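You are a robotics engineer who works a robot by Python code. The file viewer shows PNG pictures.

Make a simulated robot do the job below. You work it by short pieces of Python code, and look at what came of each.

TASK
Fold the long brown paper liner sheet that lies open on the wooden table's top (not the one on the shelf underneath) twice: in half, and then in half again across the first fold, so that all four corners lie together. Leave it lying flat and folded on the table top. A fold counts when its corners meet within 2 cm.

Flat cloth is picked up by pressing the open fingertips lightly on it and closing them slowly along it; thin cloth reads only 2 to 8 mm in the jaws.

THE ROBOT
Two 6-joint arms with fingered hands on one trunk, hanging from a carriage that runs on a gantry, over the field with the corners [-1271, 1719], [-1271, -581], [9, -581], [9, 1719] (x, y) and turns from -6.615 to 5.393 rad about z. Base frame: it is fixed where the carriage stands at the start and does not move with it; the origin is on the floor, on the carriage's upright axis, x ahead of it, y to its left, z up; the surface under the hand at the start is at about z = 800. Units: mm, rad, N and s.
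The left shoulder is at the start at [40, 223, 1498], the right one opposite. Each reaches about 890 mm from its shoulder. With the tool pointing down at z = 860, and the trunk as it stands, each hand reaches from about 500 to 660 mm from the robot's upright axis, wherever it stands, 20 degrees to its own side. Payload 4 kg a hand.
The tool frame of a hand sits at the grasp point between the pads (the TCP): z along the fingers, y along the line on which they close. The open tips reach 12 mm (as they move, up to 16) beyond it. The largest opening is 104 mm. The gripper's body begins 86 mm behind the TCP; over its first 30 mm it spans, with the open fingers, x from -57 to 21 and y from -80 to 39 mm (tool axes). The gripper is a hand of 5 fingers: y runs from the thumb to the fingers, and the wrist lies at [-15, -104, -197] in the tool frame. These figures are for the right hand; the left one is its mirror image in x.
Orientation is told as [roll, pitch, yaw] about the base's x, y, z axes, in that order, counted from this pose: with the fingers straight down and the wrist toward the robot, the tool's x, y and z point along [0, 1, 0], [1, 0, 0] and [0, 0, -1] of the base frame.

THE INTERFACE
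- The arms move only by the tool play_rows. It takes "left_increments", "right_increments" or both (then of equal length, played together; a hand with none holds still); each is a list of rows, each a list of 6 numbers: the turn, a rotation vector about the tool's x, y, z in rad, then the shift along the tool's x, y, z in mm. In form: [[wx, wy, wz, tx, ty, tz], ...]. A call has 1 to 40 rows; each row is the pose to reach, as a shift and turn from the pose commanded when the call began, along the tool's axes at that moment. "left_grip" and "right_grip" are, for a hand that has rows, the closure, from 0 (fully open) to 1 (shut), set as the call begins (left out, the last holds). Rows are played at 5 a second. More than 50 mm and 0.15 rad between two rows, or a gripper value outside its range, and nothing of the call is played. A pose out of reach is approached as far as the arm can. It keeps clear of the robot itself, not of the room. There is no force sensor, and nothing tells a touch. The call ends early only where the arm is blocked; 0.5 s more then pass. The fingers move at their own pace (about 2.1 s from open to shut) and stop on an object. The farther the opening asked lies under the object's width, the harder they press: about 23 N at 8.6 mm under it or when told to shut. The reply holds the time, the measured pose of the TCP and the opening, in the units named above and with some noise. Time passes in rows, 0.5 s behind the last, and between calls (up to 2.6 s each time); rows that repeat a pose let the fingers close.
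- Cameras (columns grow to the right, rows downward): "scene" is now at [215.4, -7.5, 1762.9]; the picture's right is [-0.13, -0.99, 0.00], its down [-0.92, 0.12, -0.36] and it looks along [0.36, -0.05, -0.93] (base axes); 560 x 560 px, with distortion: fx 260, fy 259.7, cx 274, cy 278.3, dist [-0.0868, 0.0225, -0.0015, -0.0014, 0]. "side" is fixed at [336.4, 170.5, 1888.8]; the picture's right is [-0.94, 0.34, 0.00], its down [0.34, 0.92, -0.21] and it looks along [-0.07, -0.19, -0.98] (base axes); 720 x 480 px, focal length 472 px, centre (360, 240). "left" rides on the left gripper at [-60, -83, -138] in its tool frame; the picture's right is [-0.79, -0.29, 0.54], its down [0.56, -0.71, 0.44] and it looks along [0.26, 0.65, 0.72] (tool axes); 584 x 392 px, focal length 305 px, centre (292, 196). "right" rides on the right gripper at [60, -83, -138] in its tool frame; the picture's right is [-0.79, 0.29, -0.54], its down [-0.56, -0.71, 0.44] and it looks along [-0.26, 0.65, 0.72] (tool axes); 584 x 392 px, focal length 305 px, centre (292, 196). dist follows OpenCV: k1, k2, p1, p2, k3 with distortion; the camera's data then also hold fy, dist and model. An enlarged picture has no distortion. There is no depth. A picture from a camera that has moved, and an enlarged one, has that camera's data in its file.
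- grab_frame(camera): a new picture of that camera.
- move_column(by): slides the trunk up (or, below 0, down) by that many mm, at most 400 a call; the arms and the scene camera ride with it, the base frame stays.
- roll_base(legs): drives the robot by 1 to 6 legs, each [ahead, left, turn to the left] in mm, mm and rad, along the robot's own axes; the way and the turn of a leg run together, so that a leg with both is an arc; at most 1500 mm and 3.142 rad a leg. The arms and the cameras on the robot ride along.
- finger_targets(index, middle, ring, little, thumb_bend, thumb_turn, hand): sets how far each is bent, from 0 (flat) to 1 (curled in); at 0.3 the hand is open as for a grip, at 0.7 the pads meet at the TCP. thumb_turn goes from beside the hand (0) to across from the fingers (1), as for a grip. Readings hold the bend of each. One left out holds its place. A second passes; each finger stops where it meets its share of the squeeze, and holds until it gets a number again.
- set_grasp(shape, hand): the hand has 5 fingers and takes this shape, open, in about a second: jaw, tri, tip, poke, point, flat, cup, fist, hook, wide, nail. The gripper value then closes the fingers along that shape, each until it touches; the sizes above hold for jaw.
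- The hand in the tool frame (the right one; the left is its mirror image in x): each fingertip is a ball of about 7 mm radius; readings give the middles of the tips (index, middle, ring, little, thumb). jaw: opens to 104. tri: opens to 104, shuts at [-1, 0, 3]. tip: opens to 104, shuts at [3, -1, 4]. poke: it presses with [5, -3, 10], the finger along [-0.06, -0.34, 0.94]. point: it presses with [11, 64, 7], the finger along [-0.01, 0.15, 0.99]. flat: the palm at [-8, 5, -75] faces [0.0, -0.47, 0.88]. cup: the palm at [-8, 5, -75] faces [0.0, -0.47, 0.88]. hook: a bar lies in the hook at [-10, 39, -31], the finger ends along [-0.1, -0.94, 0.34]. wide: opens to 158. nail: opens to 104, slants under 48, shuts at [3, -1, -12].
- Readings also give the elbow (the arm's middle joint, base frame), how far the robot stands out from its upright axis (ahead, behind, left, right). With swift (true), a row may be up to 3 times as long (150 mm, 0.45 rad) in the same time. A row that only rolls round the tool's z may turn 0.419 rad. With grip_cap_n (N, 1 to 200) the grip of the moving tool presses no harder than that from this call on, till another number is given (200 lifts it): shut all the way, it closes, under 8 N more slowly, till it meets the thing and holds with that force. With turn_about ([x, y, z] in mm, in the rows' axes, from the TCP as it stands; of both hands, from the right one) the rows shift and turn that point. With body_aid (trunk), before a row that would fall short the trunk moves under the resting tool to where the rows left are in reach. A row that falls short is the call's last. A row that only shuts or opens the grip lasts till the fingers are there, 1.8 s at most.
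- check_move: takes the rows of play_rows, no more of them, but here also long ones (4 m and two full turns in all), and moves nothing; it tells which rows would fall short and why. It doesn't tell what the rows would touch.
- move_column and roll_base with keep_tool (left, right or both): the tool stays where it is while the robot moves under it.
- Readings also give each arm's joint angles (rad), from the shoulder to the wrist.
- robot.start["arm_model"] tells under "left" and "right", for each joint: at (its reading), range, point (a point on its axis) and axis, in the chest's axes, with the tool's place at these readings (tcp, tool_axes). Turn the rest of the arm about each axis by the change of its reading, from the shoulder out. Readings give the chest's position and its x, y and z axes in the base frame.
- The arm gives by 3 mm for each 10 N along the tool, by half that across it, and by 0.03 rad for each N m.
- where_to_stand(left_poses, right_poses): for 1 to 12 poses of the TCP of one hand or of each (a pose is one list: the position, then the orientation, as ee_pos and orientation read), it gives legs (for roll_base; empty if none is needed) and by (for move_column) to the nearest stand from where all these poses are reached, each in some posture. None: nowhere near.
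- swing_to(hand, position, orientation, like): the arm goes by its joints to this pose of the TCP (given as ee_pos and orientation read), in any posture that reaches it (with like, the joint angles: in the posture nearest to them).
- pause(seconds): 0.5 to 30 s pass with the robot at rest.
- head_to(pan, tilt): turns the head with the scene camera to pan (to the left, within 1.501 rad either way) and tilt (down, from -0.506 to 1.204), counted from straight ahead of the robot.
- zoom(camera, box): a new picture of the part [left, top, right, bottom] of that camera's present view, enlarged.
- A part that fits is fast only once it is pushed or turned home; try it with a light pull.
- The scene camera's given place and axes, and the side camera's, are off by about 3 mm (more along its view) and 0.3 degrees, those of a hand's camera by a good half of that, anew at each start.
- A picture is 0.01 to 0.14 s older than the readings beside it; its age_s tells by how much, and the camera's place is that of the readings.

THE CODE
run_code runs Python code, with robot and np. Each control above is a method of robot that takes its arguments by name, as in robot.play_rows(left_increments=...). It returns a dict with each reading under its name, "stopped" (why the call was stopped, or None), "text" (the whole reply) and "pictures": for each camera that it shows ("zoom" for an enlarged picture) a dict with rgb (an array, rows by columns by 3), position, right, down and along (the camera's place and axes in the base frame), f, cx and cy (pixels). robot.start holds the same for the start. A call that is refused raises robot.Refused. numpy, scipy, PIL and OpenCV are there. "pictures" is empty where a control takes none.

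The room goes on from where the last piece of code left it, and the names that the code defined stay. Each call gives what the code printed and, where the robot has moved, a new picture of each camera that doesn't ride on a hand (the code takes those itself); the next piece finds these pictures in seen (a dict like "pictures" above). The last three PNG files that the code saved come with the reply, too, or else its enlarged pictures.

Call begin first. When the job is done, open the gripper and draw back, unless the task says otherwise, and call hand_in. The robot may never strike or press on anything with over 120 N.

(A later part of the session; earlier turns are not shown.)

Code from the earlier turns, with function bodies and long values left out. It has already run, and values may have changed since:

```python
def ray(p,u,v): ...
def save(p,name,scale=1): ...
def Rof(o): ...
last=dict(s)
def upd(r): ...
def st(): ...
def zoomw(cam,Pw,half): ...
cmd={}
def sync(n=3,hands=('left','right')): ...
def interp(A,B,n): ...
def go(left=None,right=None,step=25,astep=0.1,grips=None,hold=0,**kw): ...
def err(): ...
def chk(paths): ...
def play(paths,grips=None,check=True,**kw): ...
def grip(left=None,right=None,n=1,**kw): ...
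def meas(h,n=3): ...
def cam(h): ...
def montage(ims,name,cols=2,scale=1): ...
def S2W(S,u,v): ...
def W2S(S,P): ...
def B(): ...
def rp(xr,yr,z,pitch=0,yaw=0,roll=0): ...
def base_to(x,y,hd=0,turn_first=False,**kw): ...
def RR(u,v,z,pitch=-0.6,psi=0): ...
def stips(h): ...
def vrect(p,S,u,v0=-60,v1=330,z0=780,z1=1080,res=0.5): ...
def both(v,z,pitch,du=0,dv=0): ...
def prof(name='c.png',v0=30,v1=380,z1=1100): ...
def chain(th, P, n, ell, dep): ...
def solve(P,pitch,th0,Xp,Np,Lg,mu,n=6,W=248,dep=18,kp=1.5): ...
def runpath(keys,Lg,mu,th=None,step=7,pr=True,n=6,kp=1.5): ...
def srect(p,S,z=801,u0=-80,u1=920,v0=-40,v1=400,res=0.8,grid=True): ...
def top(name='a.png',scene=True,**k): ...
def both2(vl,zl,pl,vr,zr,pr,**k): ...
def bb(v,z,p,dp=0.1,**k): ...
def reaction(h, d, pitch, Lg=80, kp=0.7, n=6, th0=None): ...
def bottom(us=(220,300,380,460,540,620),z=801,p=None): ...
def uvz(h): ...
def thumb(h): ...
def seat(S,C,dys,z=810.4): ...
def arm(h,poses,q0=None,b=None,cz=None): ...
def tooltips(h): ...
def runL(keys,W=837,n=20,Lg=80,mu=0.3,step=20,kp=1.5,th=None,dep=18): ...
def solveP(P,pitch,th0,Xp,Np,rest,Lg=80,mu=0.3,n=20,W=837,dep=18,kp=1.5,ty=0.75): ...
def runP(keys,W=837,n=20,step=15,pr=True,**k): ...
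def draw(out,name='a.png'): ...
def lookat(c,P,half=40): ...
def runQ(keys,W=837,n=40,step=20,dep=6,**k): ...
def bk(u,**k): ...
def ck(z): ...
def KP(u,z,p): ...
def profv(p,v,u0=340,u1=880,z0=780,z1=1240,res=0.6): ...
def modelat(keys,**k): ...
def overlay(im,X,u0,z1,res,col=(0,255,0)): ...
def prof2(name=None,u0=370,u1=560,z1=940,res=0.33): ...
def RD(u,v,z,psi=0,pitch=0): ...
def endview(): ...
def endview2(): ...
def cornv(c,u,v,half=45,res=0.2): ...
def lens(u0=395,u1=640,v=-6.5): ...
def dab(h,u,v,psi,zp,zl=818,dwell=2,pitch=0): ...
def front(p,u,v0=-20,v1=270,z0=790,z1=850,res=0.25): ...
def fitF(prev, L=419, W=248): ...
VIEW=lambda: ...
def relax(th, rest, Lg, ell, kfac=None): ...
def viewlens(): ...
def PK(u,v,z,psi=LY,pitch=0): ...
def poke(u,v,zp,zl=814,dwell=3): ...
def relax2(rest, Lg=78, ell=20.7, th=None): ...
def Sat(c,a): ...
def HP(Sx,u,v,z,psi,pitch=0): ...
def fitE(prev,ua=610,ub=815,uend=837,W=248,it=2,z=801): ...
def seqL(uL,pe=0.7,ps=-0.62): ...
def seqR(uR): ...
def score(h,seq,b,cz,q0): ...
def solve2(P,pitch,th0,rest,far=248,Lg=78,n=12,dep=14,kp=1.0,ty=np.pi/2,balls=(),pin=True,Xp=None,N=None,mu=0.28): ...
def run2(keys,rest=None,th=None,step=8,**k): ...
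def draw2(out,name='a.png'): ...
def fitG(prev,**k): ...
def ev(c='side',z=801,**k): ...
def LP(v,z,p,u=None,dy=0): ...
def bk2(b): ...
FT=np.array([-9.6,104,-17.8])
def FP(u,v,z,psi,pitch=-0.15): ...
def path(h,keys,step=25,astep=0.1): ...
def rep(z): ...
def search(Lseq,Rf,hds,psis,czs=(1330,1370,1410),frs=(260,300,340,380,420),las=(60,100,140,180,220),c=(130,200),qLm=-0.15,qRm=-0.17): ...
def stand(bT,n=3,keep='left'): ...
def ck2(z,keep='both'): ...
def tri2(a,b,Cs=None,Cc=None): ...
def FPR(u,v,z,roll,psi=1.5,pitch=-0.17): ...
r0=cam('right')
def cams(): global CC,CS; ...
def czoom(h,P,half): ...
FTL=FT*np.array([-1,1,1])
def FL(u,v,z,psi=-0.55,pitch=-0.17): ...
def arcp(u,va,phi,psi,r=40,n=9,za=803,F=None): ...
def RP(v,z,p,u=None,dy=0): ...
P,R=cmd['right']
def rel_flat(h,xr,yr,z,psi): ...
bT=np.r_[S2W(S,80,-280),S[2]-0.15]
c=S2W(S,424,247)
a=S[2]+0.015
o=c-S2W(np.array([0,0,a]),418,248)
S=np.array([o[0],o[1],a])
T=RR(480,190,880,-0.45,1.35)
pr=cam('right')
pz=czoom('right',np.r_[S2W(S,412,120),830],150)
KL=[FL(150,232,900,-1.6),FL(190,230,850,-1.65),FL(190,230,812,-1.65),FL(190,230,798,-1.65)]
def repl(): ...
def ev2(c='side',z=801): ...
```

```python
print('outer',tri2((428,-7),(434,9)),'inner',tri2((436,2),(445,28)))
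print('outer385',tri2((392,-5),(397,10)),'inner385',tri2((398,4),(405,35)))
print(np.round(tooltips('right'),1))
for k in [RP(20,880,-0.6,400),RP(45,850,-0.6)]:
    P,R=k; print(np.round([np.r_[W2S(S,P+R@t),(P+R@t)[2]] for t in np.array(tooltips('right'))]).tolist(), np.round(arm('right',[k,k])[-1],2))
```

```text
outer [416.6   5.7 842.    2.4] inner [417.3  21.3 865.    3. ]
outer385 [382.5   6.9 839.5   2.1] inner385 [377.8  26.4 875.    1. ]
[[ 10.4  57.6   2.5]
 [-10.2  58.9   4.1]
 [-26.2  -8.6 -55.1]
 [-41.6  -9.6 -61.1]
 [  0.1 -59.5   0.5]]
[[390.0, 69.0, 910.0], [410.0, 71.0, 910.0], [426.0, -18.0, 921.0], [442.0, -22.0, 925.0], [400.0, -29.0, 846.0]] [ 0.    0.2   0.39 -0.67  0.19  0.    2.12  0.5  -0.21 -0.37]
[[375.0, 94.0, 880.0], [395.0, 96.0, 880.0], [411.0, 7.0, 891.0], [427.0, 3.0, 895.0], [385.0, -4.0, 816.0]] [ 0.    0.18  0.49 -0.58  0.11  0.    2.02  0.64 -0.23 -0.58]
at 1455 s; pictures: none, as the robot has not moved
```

```python
upd(robot.set_grasp(shape='jaw',hand='right')); grip(right=0.0,n=3)
UR=383
K=[RP(-10,930,-0.6,430),RP(15,885,-0.6),RP(42,853,-0.6),RP(75,858,-0.55),RP(97,872,-0.38)]
print(np.round(arm('right',K),2)); print(chk({'right':path('right',K,20)}))
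play({'right':path('right',K[:2],15)})
play({'right':path('right',K[2:3],8)})
r0=cam('right')
play({'right':path('right',K[3:],6,0.04)})
montage([ev2('side'),ev2('scene'),r0,cam('right')],'a.png',2)
```

```text
[[ 0.02  0.    0.33 -0.81  0.37  0.    2.19  0.03 -0.12  0.24]
 [ 0.    0.22  0.35 -0.69  0.13  0.    2.16  0.52 -0.24 -0.45]
 [ 0.    0.19  0.48 -0.59  0.1   0.    2.04  0.63 -0.24 -0.57]
 [ 0.    0.27  0.46 -0.48  0.05  0.    2.01  0.46 -0.36 -0.44]
 [ 0.    0.4   0.41 -0.36  0.01  0.    2.05  0.24 -0.68 -0.27]]
[('right hand would fall short', "row 2, 3, 4, 5, 6 (row 2: the arm can't take that pose from this posture; short by 7.0 mm and 0.017 rad; another posture of the arm reaches the last pose; with body_aid the robot looks for a place from which the rows are in reach)")]
Traceback (most recent call last):
  File "code212", line 5, in <module>
    play({'right':path('right',K[:2],15)})
    ~~~~^^^^^^^^^^^^^^^^^^^^^^^^^^^^^^^^^^
  File "code9", line 12, in play
    if bad: raise RuntimeError('would fall short: %s'%bad)
            ^^^^^^^^^^^^^^^^^^^^^^^^^^^^^^^^^^^^^^^^^^^^^^
RuntimeError: would fall short: [('right hand would fall short', "row 2, 3, 4, 5, 6, 7 (row 2: the arm can't take that pose from this posture; short by 6.0 mm and 0.017 rad; another posture of the arm reaches the last pose; with body_aid the robot looks for a place from which the rows are in reach)")]
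at 1459 s; pictures: scene, side
```

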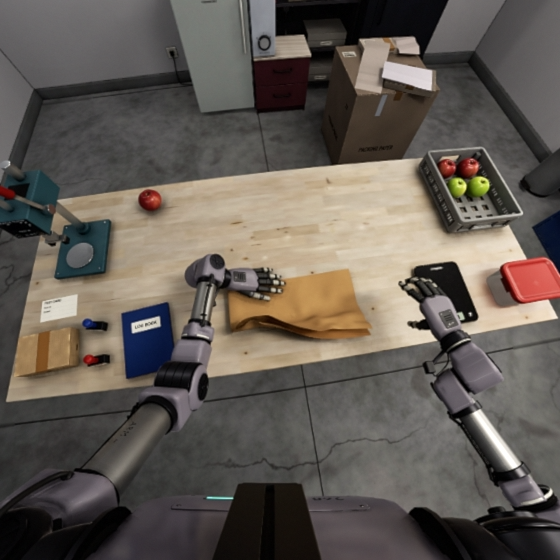

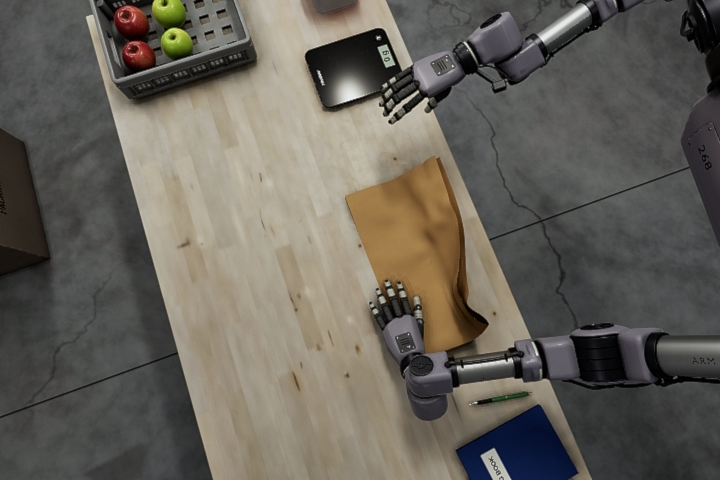

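```python
K=[RP(20,935,-0.42,430),RP(18,890,-0.5),RP(44,849,-0.52),RP(75,855,-0.5),RP(97,872,-0.38)]
print(np.round(arm('right',K),2)); print(chk({'right':path('right',K,20)}))
play({'right':path('right',K[:2],15)})
play({'right':path('right',K[2:3],8)})
r0=cam('right')
play({'right':path('right',K[3:],6,0.04)})
montage([ev2('side'),ev2('scene'),r0,cam('right')],'a.png',2)
```

```text
[[ 0.    0.24  0.23 -0.67  0.39  0.    2.28  0.17 -0.52  0.16]
 [ 0.    0.33  0.31 -0.66  0.1   0.    2.2   0.35 -0.41 -0.29]
 [ 0.    0.26  0.48 -0.56  0.08  0.    2.04  0.46 -0.34 -0.43]
 [ 0.    0.3   0.45 -0.47  0.04  0.    2.01  0.39 -0.43 -0.38]
 [ 0.    0.4   0.41 -0.36  0.01  0.    2.05  0.24 -0.68 -0.27]]
[]
at 1472 s; pictures: scene, side, a.png
```

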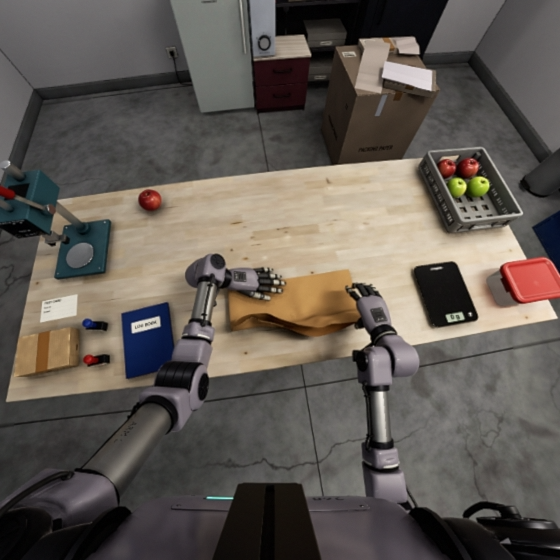

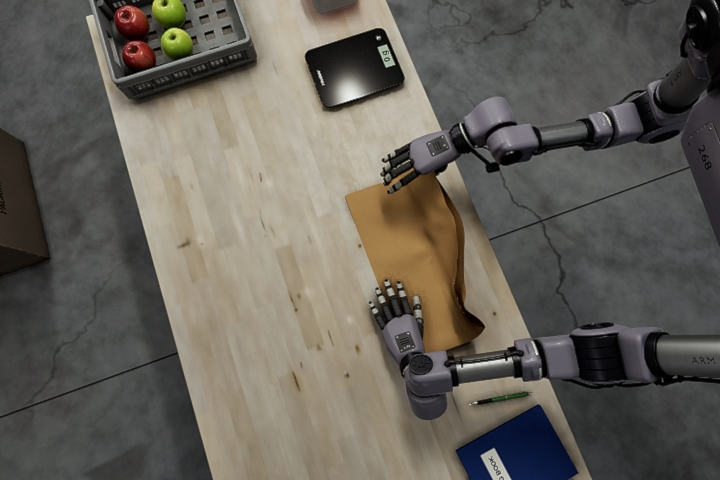

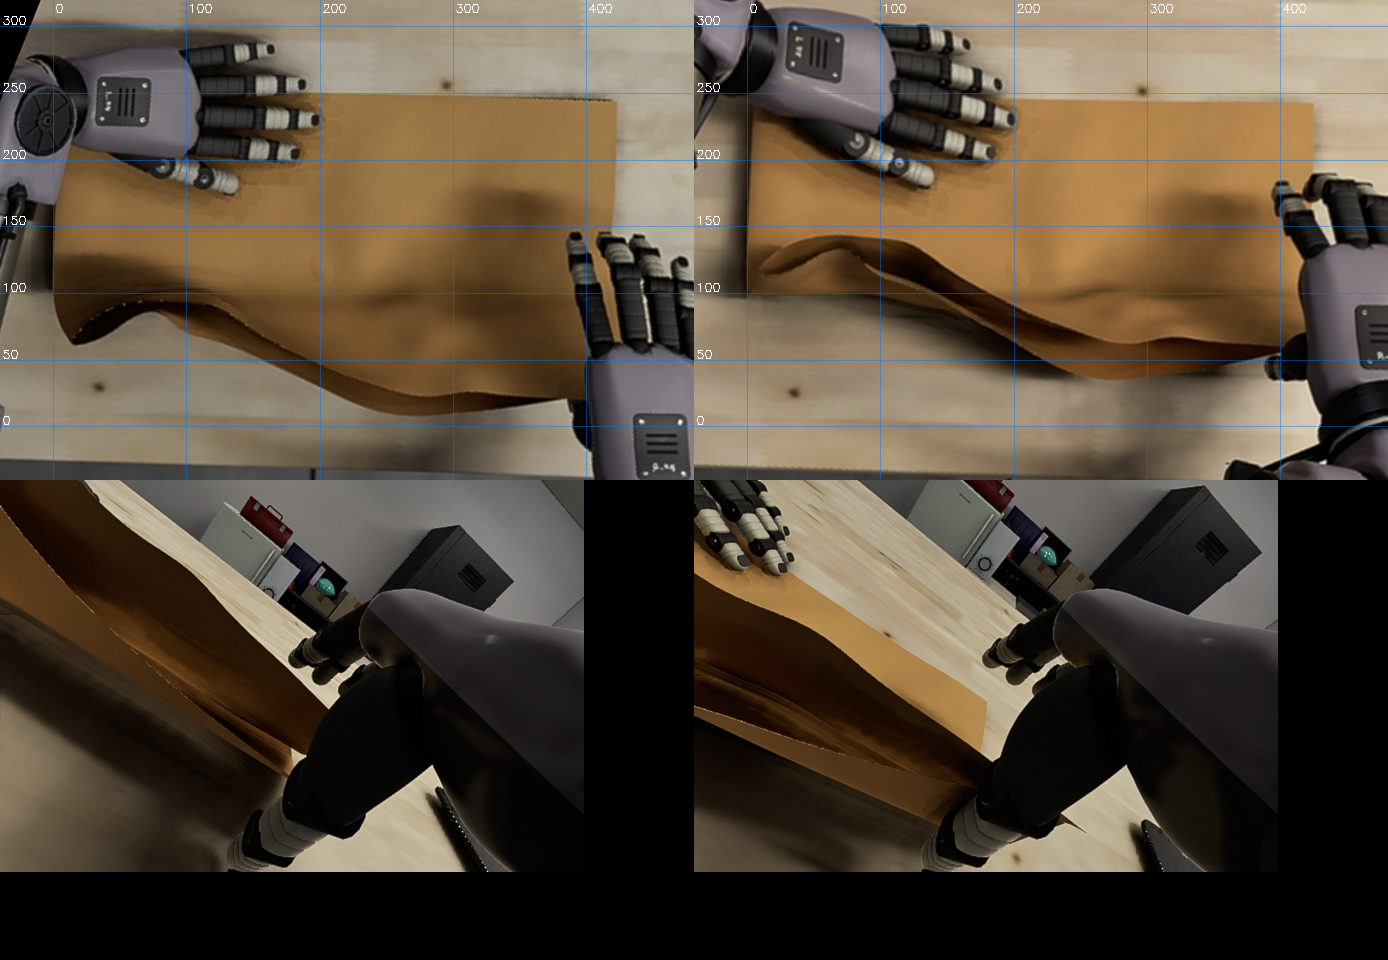

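```python
grip(right=0.35,n=4,grip_cap_n=12); r0=cam('right')
grip(right=0.7,n=4); r1=cam('right')
grip(right=1.0,n=8); print(last['right_gripper_width'],np.round(tooltips('right'),1))
montage([r0,r1,cam('right'),cam('left'),ev2('side'),ev2('scene')],'a.png',2)
```

```text
0.2 [[  6.1   4.3   4.6]
 [-10.2   4.6   4.9]
 [-26.5   0.1   1.1]
 [-43.2   2.  -11.7]
 [ -0.5  -8.9   4.6]]
at 1481 s; pictures: scene, side, a.png
```

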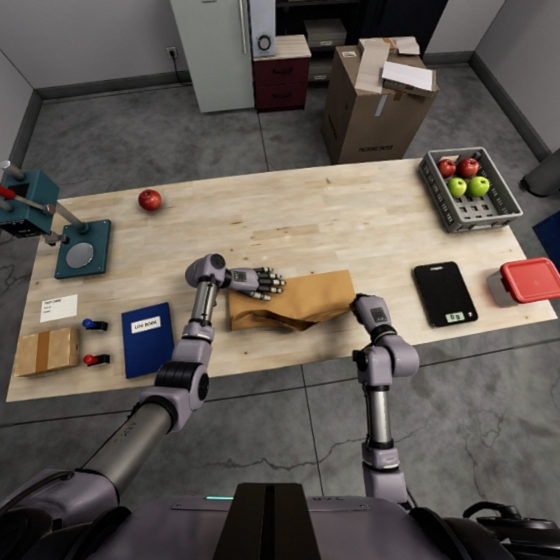

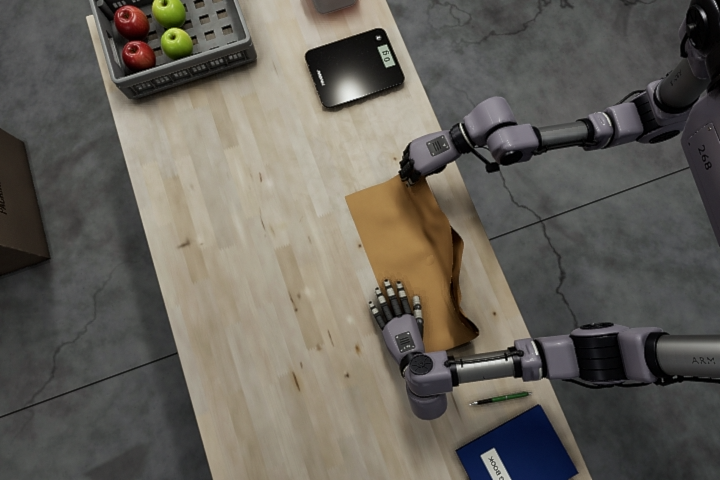

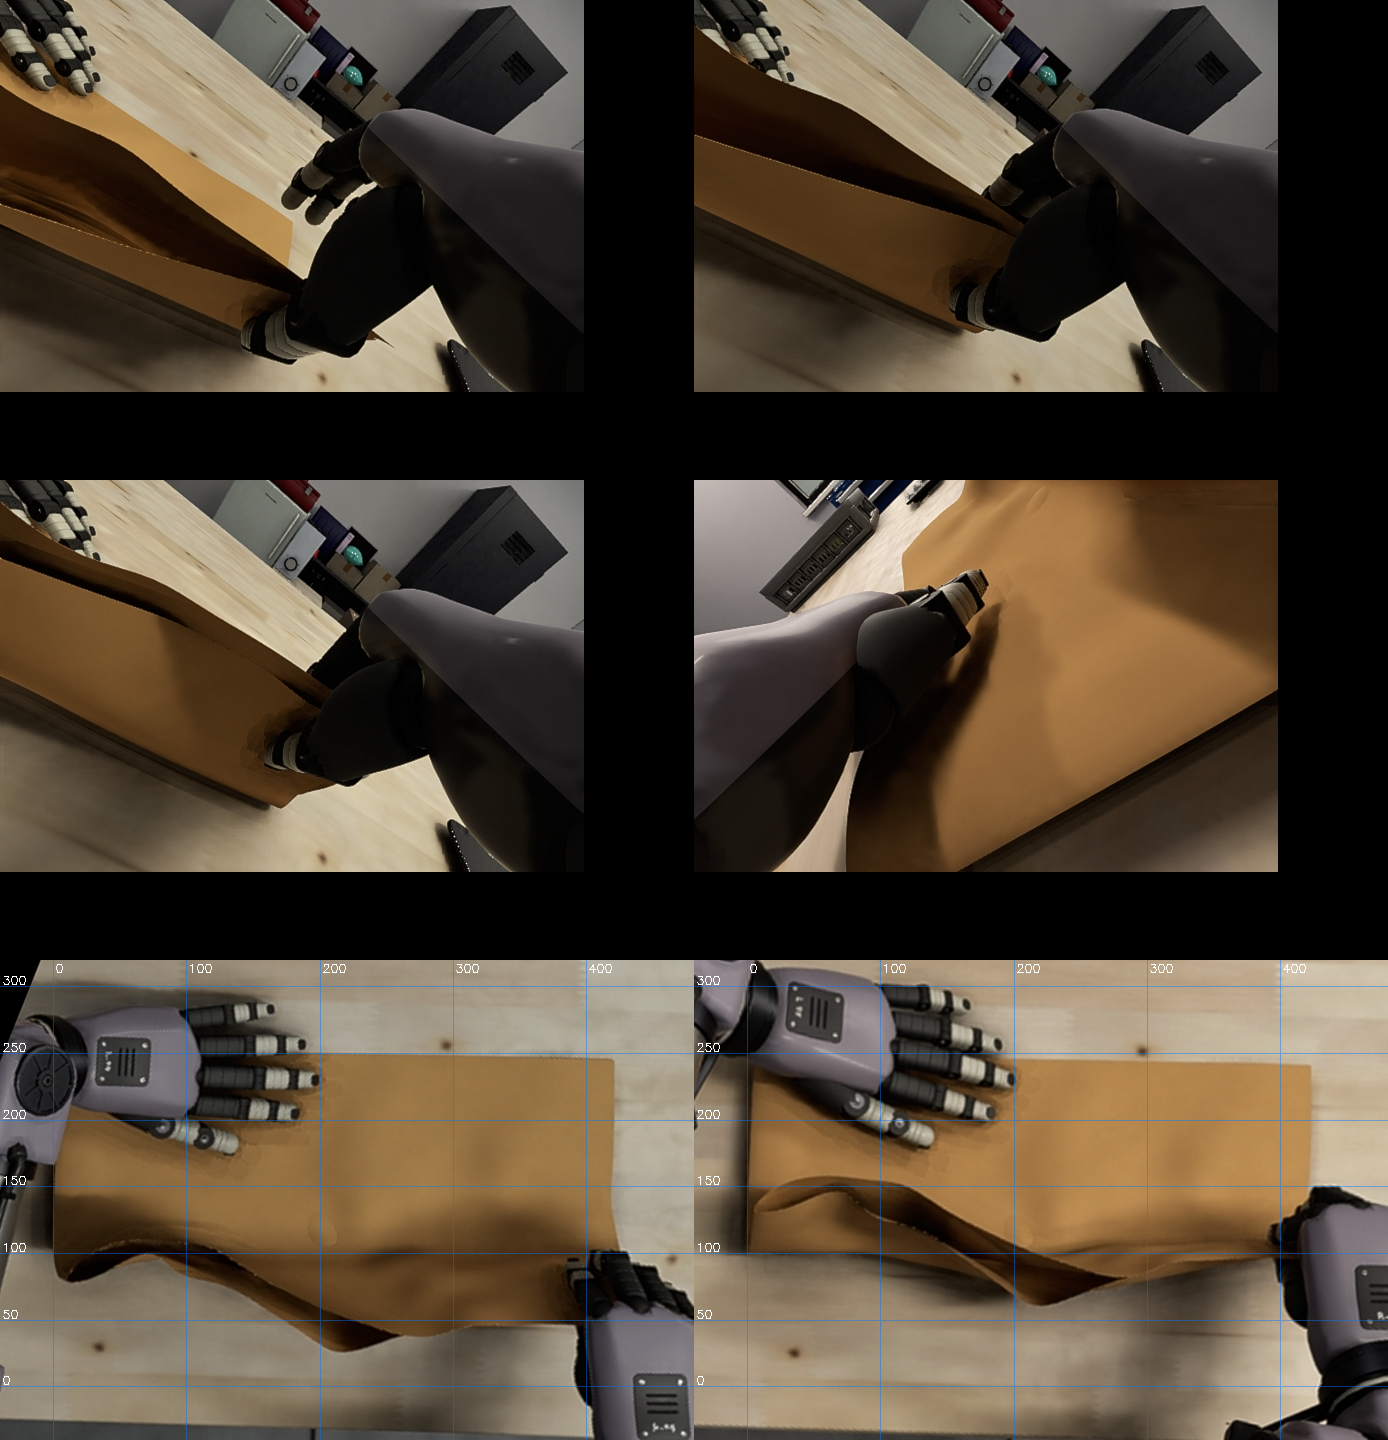

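```python
play({'right':path('right',[RP(115,878,-0.15),RP(132,878,0.1)],6,0.04)})
a0=ev2('side'); r0=cam('right')
grip(right=0.85,n=6); print(last['right_gripper_width'])
montage([a0,r0,ev2('side'),cam('right'),ev2('scene'),cam('left')],'a.png',2)
```

```text
17.2
at 1486 s; pictures: scene, side, a.png
```

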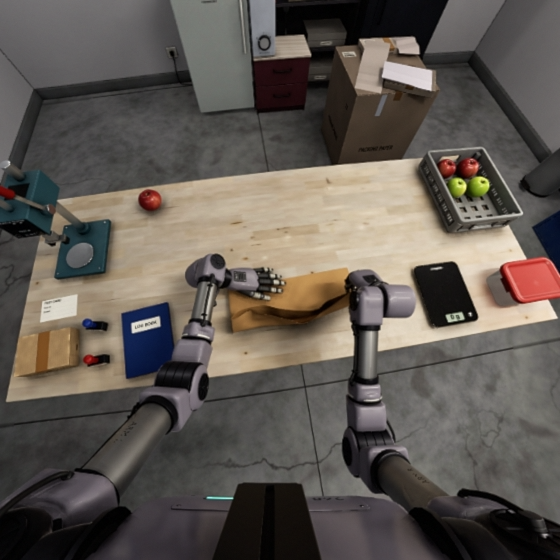

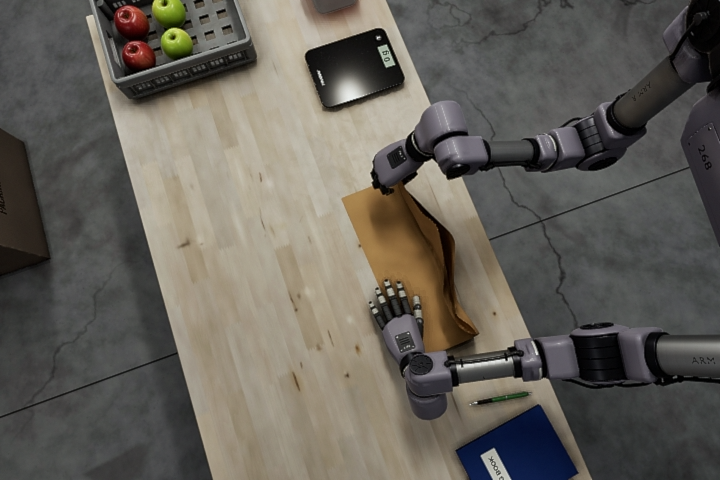

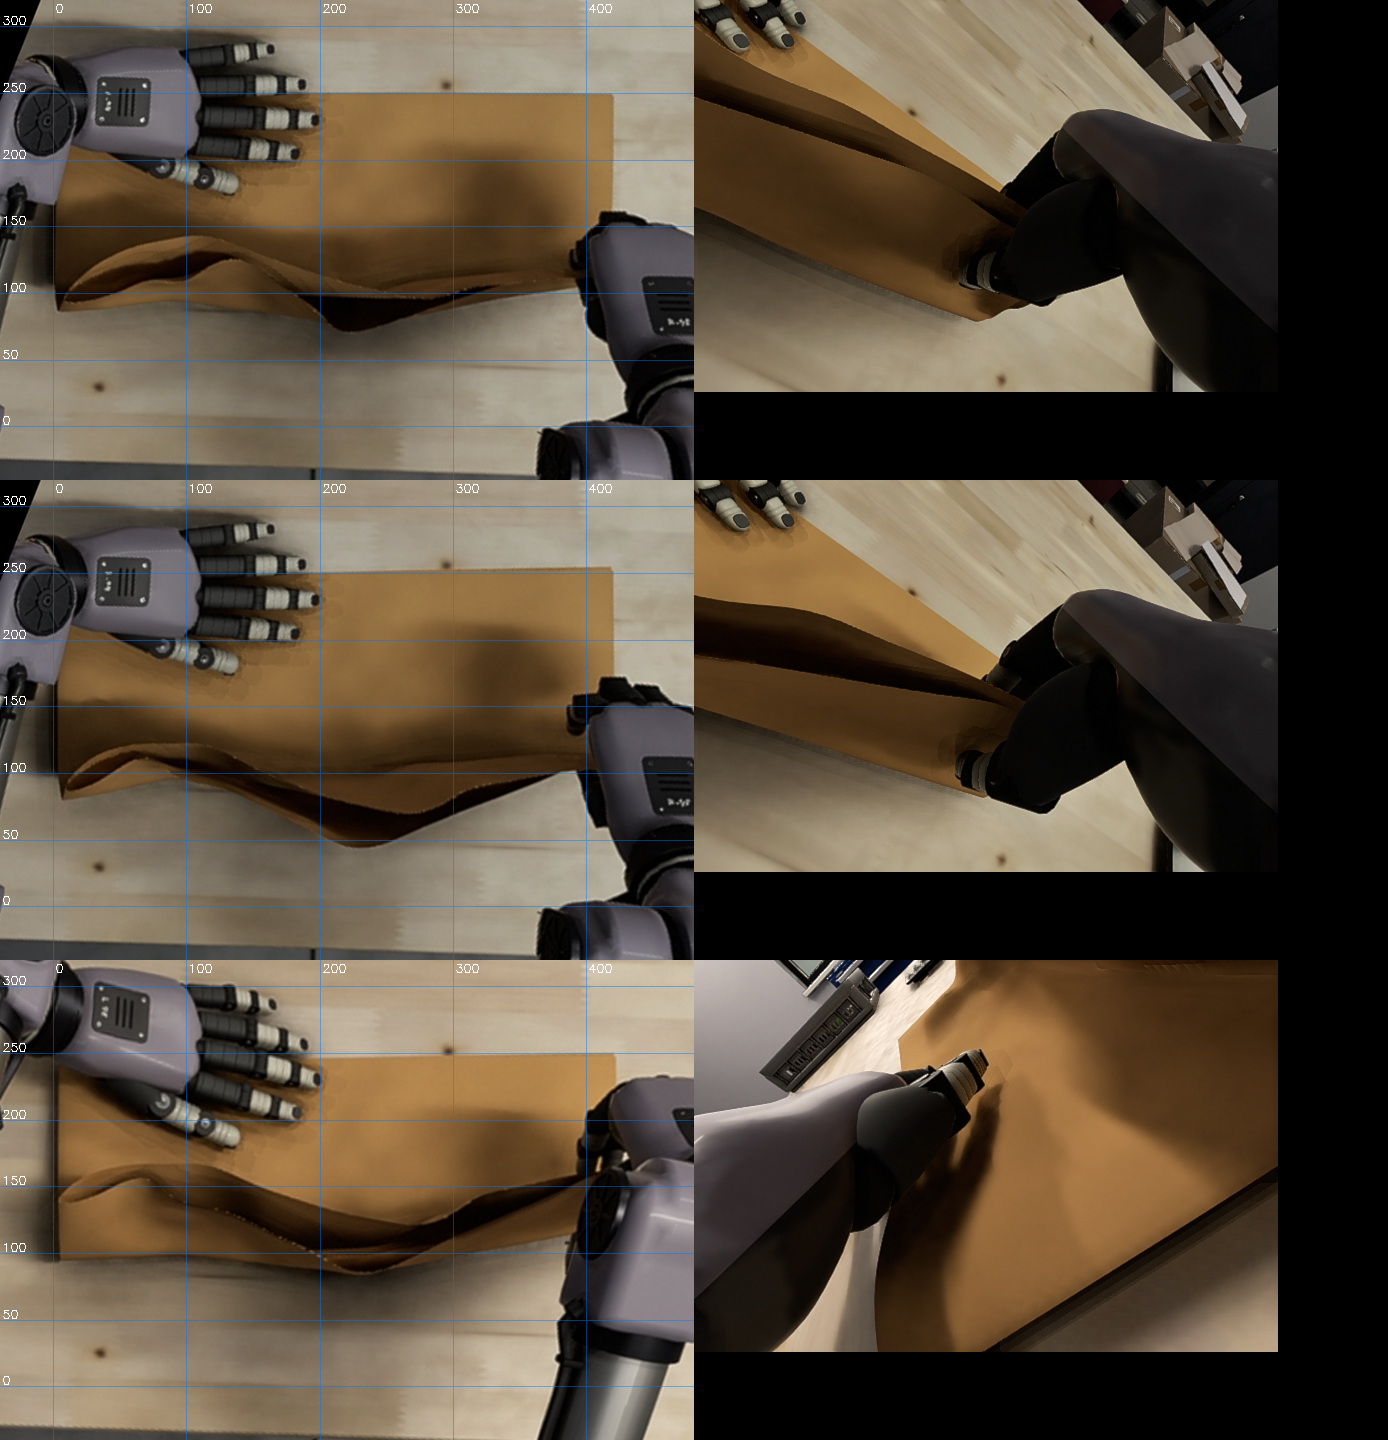

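```python
play({'right':path('right',[RP(112,876,-0.2),RP(97,872,-0.38)],8,0.06)})
grip(right=0.0,n=4,grip_cap_n=200)
play({'right':path('right',[RP(75,857,-0.5),RP(44,851,-0.52),RP(18,890,-0.5),RP(30,940,-0.42,400)],10)})
play({'left':path('left',[FL(190,230,812,-1.65),FL(188,230,850,-1.65)],6)})
bT=np.r_[S2W(S,22,-285),S[2]-0.16]
base_to(*bT); print(B(),uvz('left'),uvz('right'))
cams(); montage([ev2('side'),ev2('scene')],'a.png',2)
```

```text
[-283.4, 223.2, -0.135] [ 30.8 219.2 813.3] [346.9  25.7 938.1]
at 1500 s; pictures: scene, side, a.png
```

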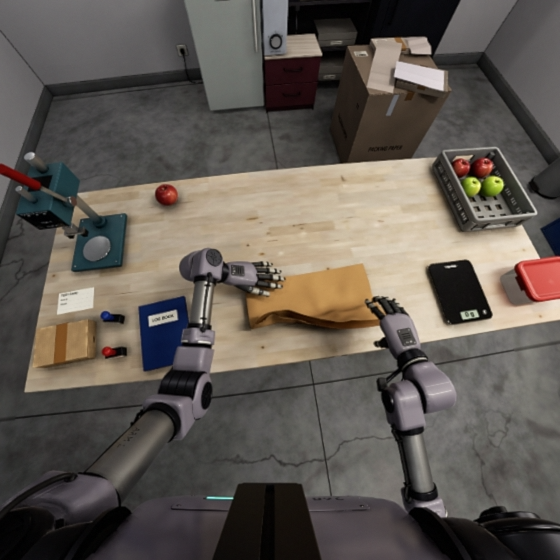

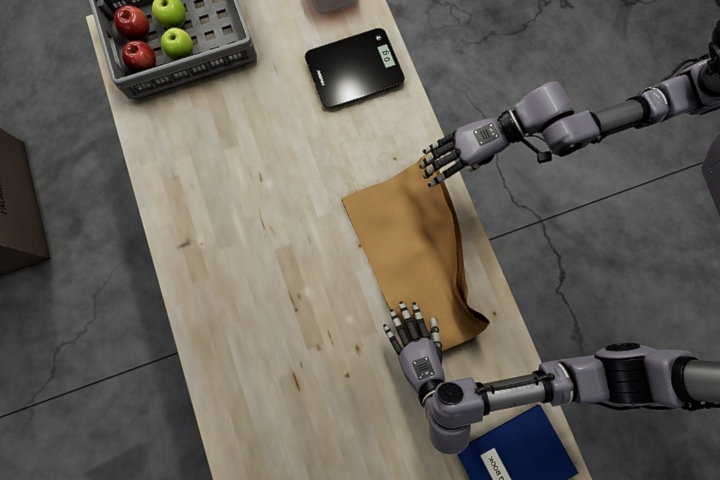

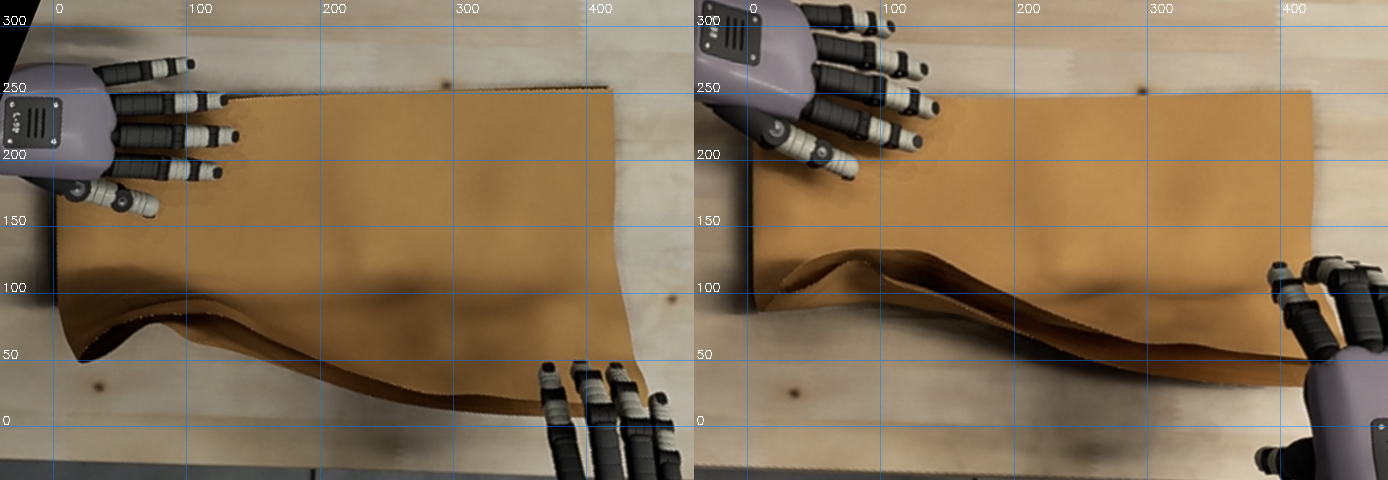

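```python
c=S2W(S,421,253); a=S[2]+0.02
o=c-S2W(np.array([0,0,a]),418,248); S=np.array([o[0],o[1],a]); print(S)
play({'left':path('left',[FL(140,229,840,-1.65),FL(140,229,812,-1.65),FL(140,229,797,-1.65)],5)}); repl()
UR=325
K=[RP(22,895,-0.5),RP(46,853,-0.52),RP(75,857,-0.5),RP(97,872,-0.38)]
print(chk({'right':path('right',K+[RP(132,878,0.1),RP(170,865,0.5),RP(200,815,0.8)],20)}))
play({'right':path('right',K[:1],15)}); play({'right':path('right',K[1:],6,0.04)})
grip(right=0.45,n=4); grip(right=0.8,n=4)
play({'right':path('right',[RP(118,878,-0.15),RP(138,878,0.1)],6,0.04)})
print(last['right_gripper_width'])
montage([ev2('side'),ev2('scene'),cam('right'),cam('left')],'a.png',2)
```

```text
[ -5.257 245.418   0.051]
3.2 [[130.0, 205.0, 809.0], [144.0, 230.0, 809.0], [134.0, 255.0, 806.0], [112.0, 282.0, 814.0], [82.0, 185.0, 821.0]] [0.0, 0.0, 0.0, 0.01, 0.7, 0.0] [0.002, -0.185, -1.606]
[]
20.7
at 1516 s; pictures: scene, side, a.png
```

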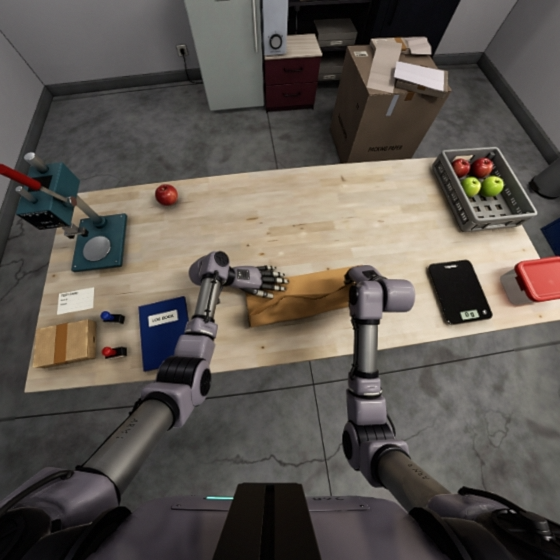

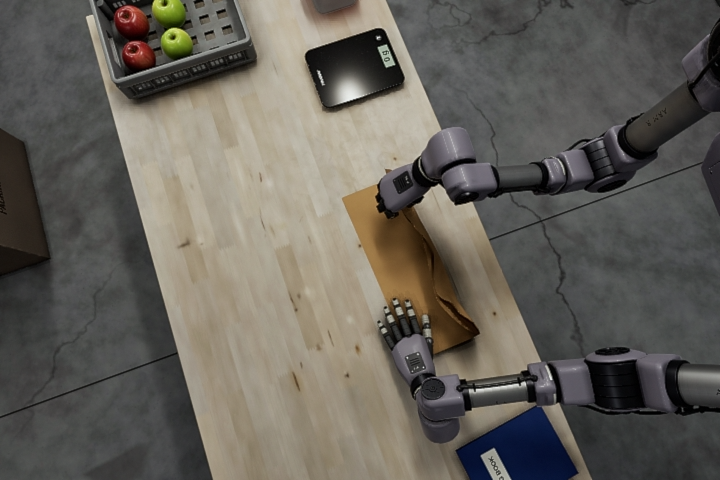

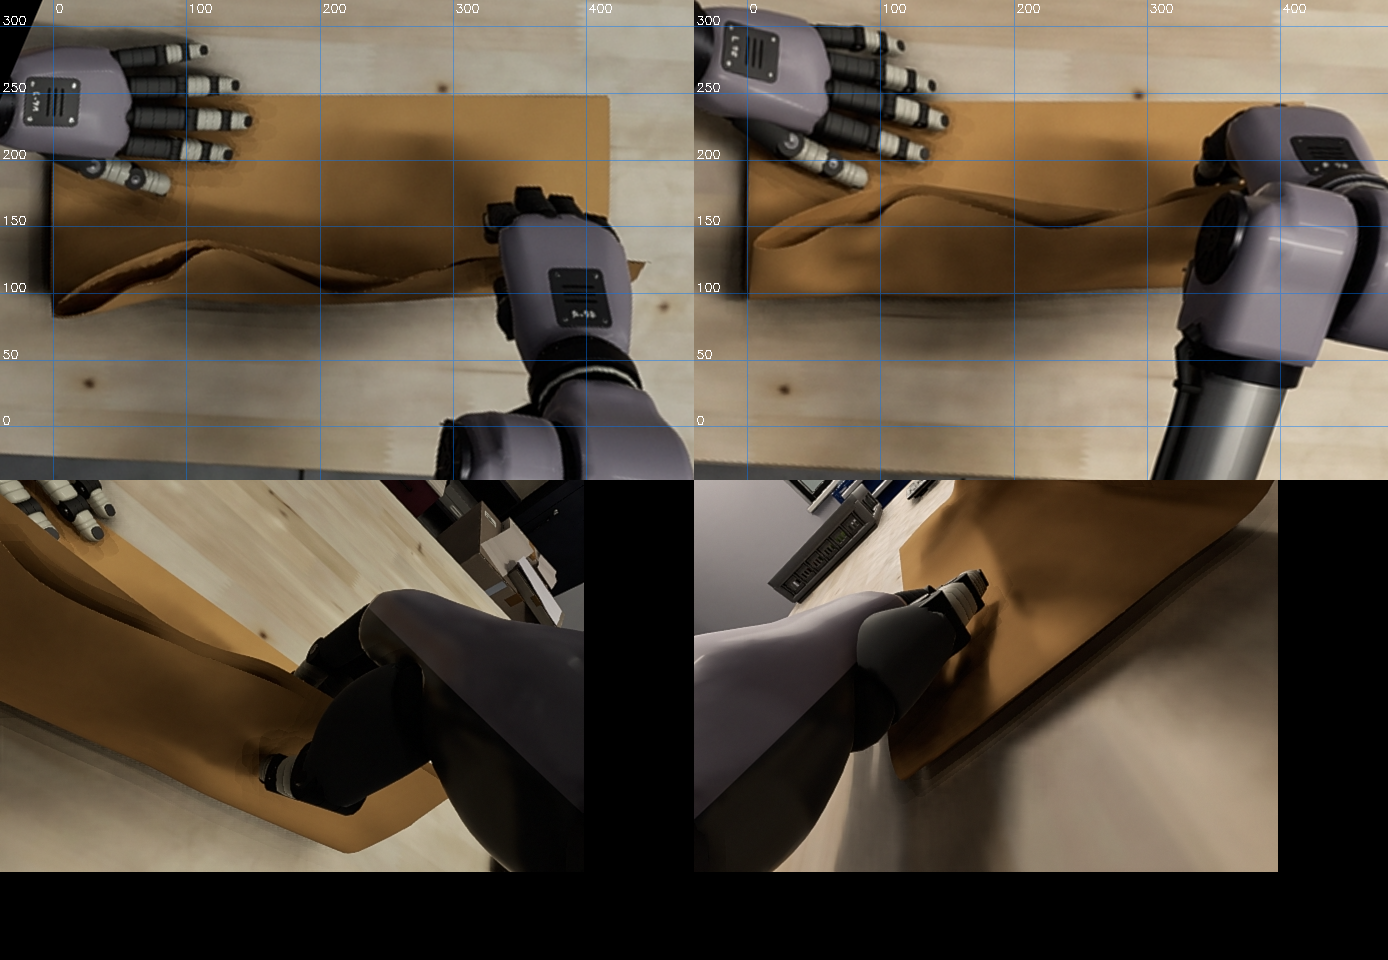

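```python
play({'right':path('right',[RP(136,867,0.15)],4,0.04)})
grip(right=0.9,n=2,grip_cap_n=8); grip(right=1.0,n=8); print(last['right_gripper_width'],np.round(tooltips('right'),1).tolist(),last['right_bend'])
r0=cam('right')
play({'right':path('right',[RP(160,862,0.45,UR+3),RP(180,850,0.68,UR+5)],5,0.04)})
montage([ev2('side'),ev2('scene'),r0,cam('right')],'a.png',2)
```

```text
3.1 [[5.4, 8.3, 2.8], [-10.0, 8.0, 4.4], [-26.2, 2.7, 0.3], [-43.7, 3.8, -12.5], [0.3, -6.5, 1.6]] [0.7, 0.7, 0.71, 0.71, 0.69, 1.0]
at 1524 s; pictures: scene, side, a.png
```

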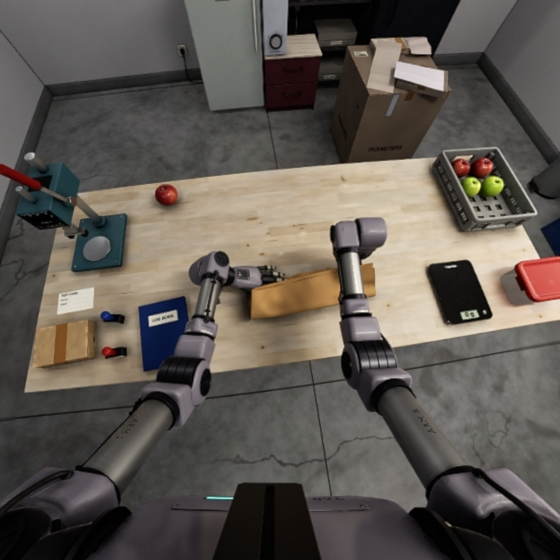

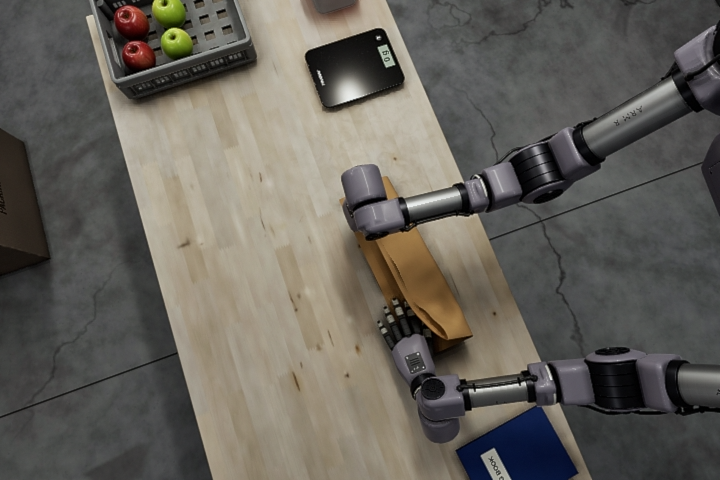

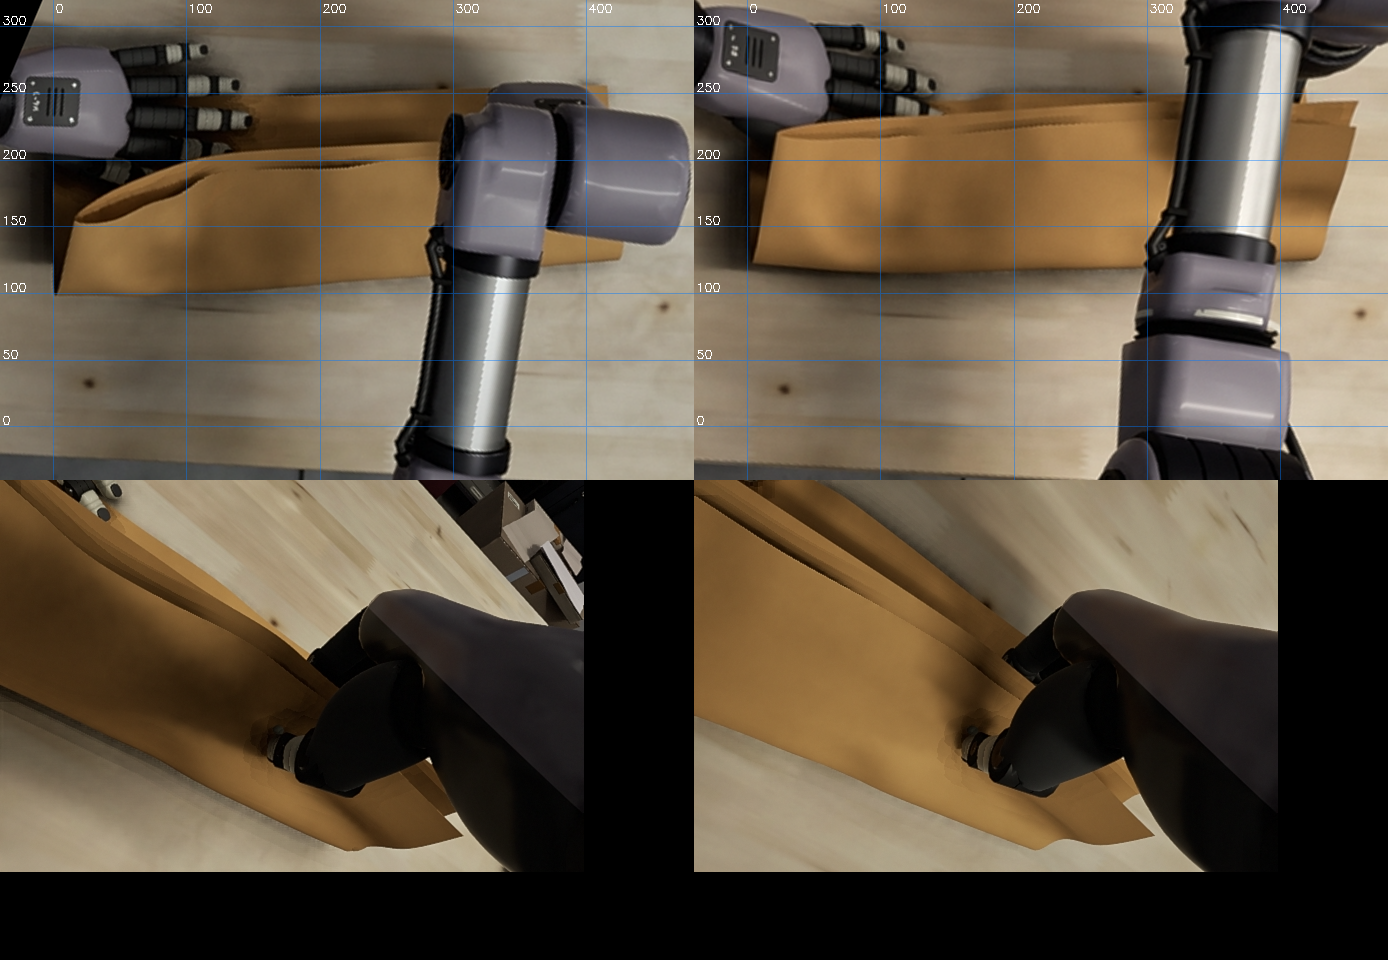

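```python
pr=cam('right'); P,R=meas('right') if False else (np.array(last['right_ee_pos']),Rof(last['right_orientation']))
def toolpt(px,py,y0=0):
    o,d=ray(pr,px,py); o=R.T@(o-P); d=R.T@d; t=(y0-o[1])/d[1]; return np.round(o+t*d,1)
for nm,pt in (('outer',(300,216)),('outer',(230,172)),('inner',(320,210)),('inner',(240,152)),('outer corner',(460,355)),('outer r',(410,305)),('inner r',(420,290))):
    print(nm,toolpt(*pt))
cams(); print(tri2((250,198),(258,226)),tri2((250,212),(260,240)), tri2((15,153),(20,215)), tri2((2,99),(4,122)))
save(robot.zoom(camera='right',box=[180,120,520,348])['pictures']['zoom'],'a.png',1.5)
```

```text
outer [ 15.8   0.  -37.1]
outer [ 52.7   0.  -34.8]
inner [ 12.7   0.  -48.1]
inner [ 54.5   0.  -48.7]
outer corner [-131.     0.   -13.3]
outer r [-68.    0.  -27.6]
inner r [-57.5   0.  -42.6]
[242.2 205.3 859.5   1.4] [243.1 218.4 860.    3.3] [ 23.7 173.5 922.    0.2] [  6.4 110.2 852.5   0.4]
at 1524 s; pictures: a.png
```

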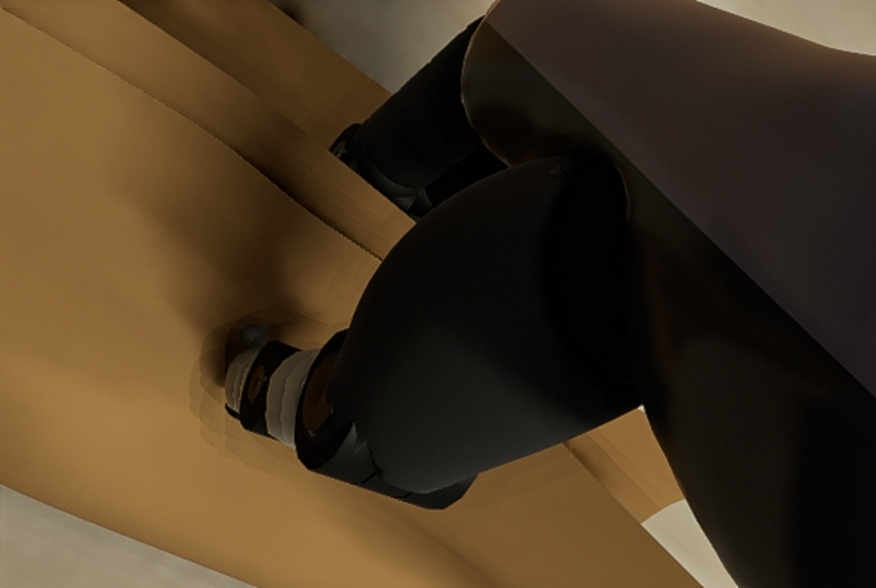

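```python
play({'right':path('right',[RP(196,838,0.78,UR+6),RP(205,822,0.8,UR+6)],4,0.04)})
print(last['right_gripper_width'],np.round(stips('right')).tolist())
montage([ev2('side'),ev2('scene'),cam('right'),cam('left')],'a.png',2)
```

```text
3.2 [[326.0, 211.0, 816.0], [341.0, 211.0, 816.0], [357.0, 209.0, 822.0], [375.0, 219.0, 830.0], [331.0, 202.0, 828.0]]
at 1527 s; pictures: scene, side, a.png
```

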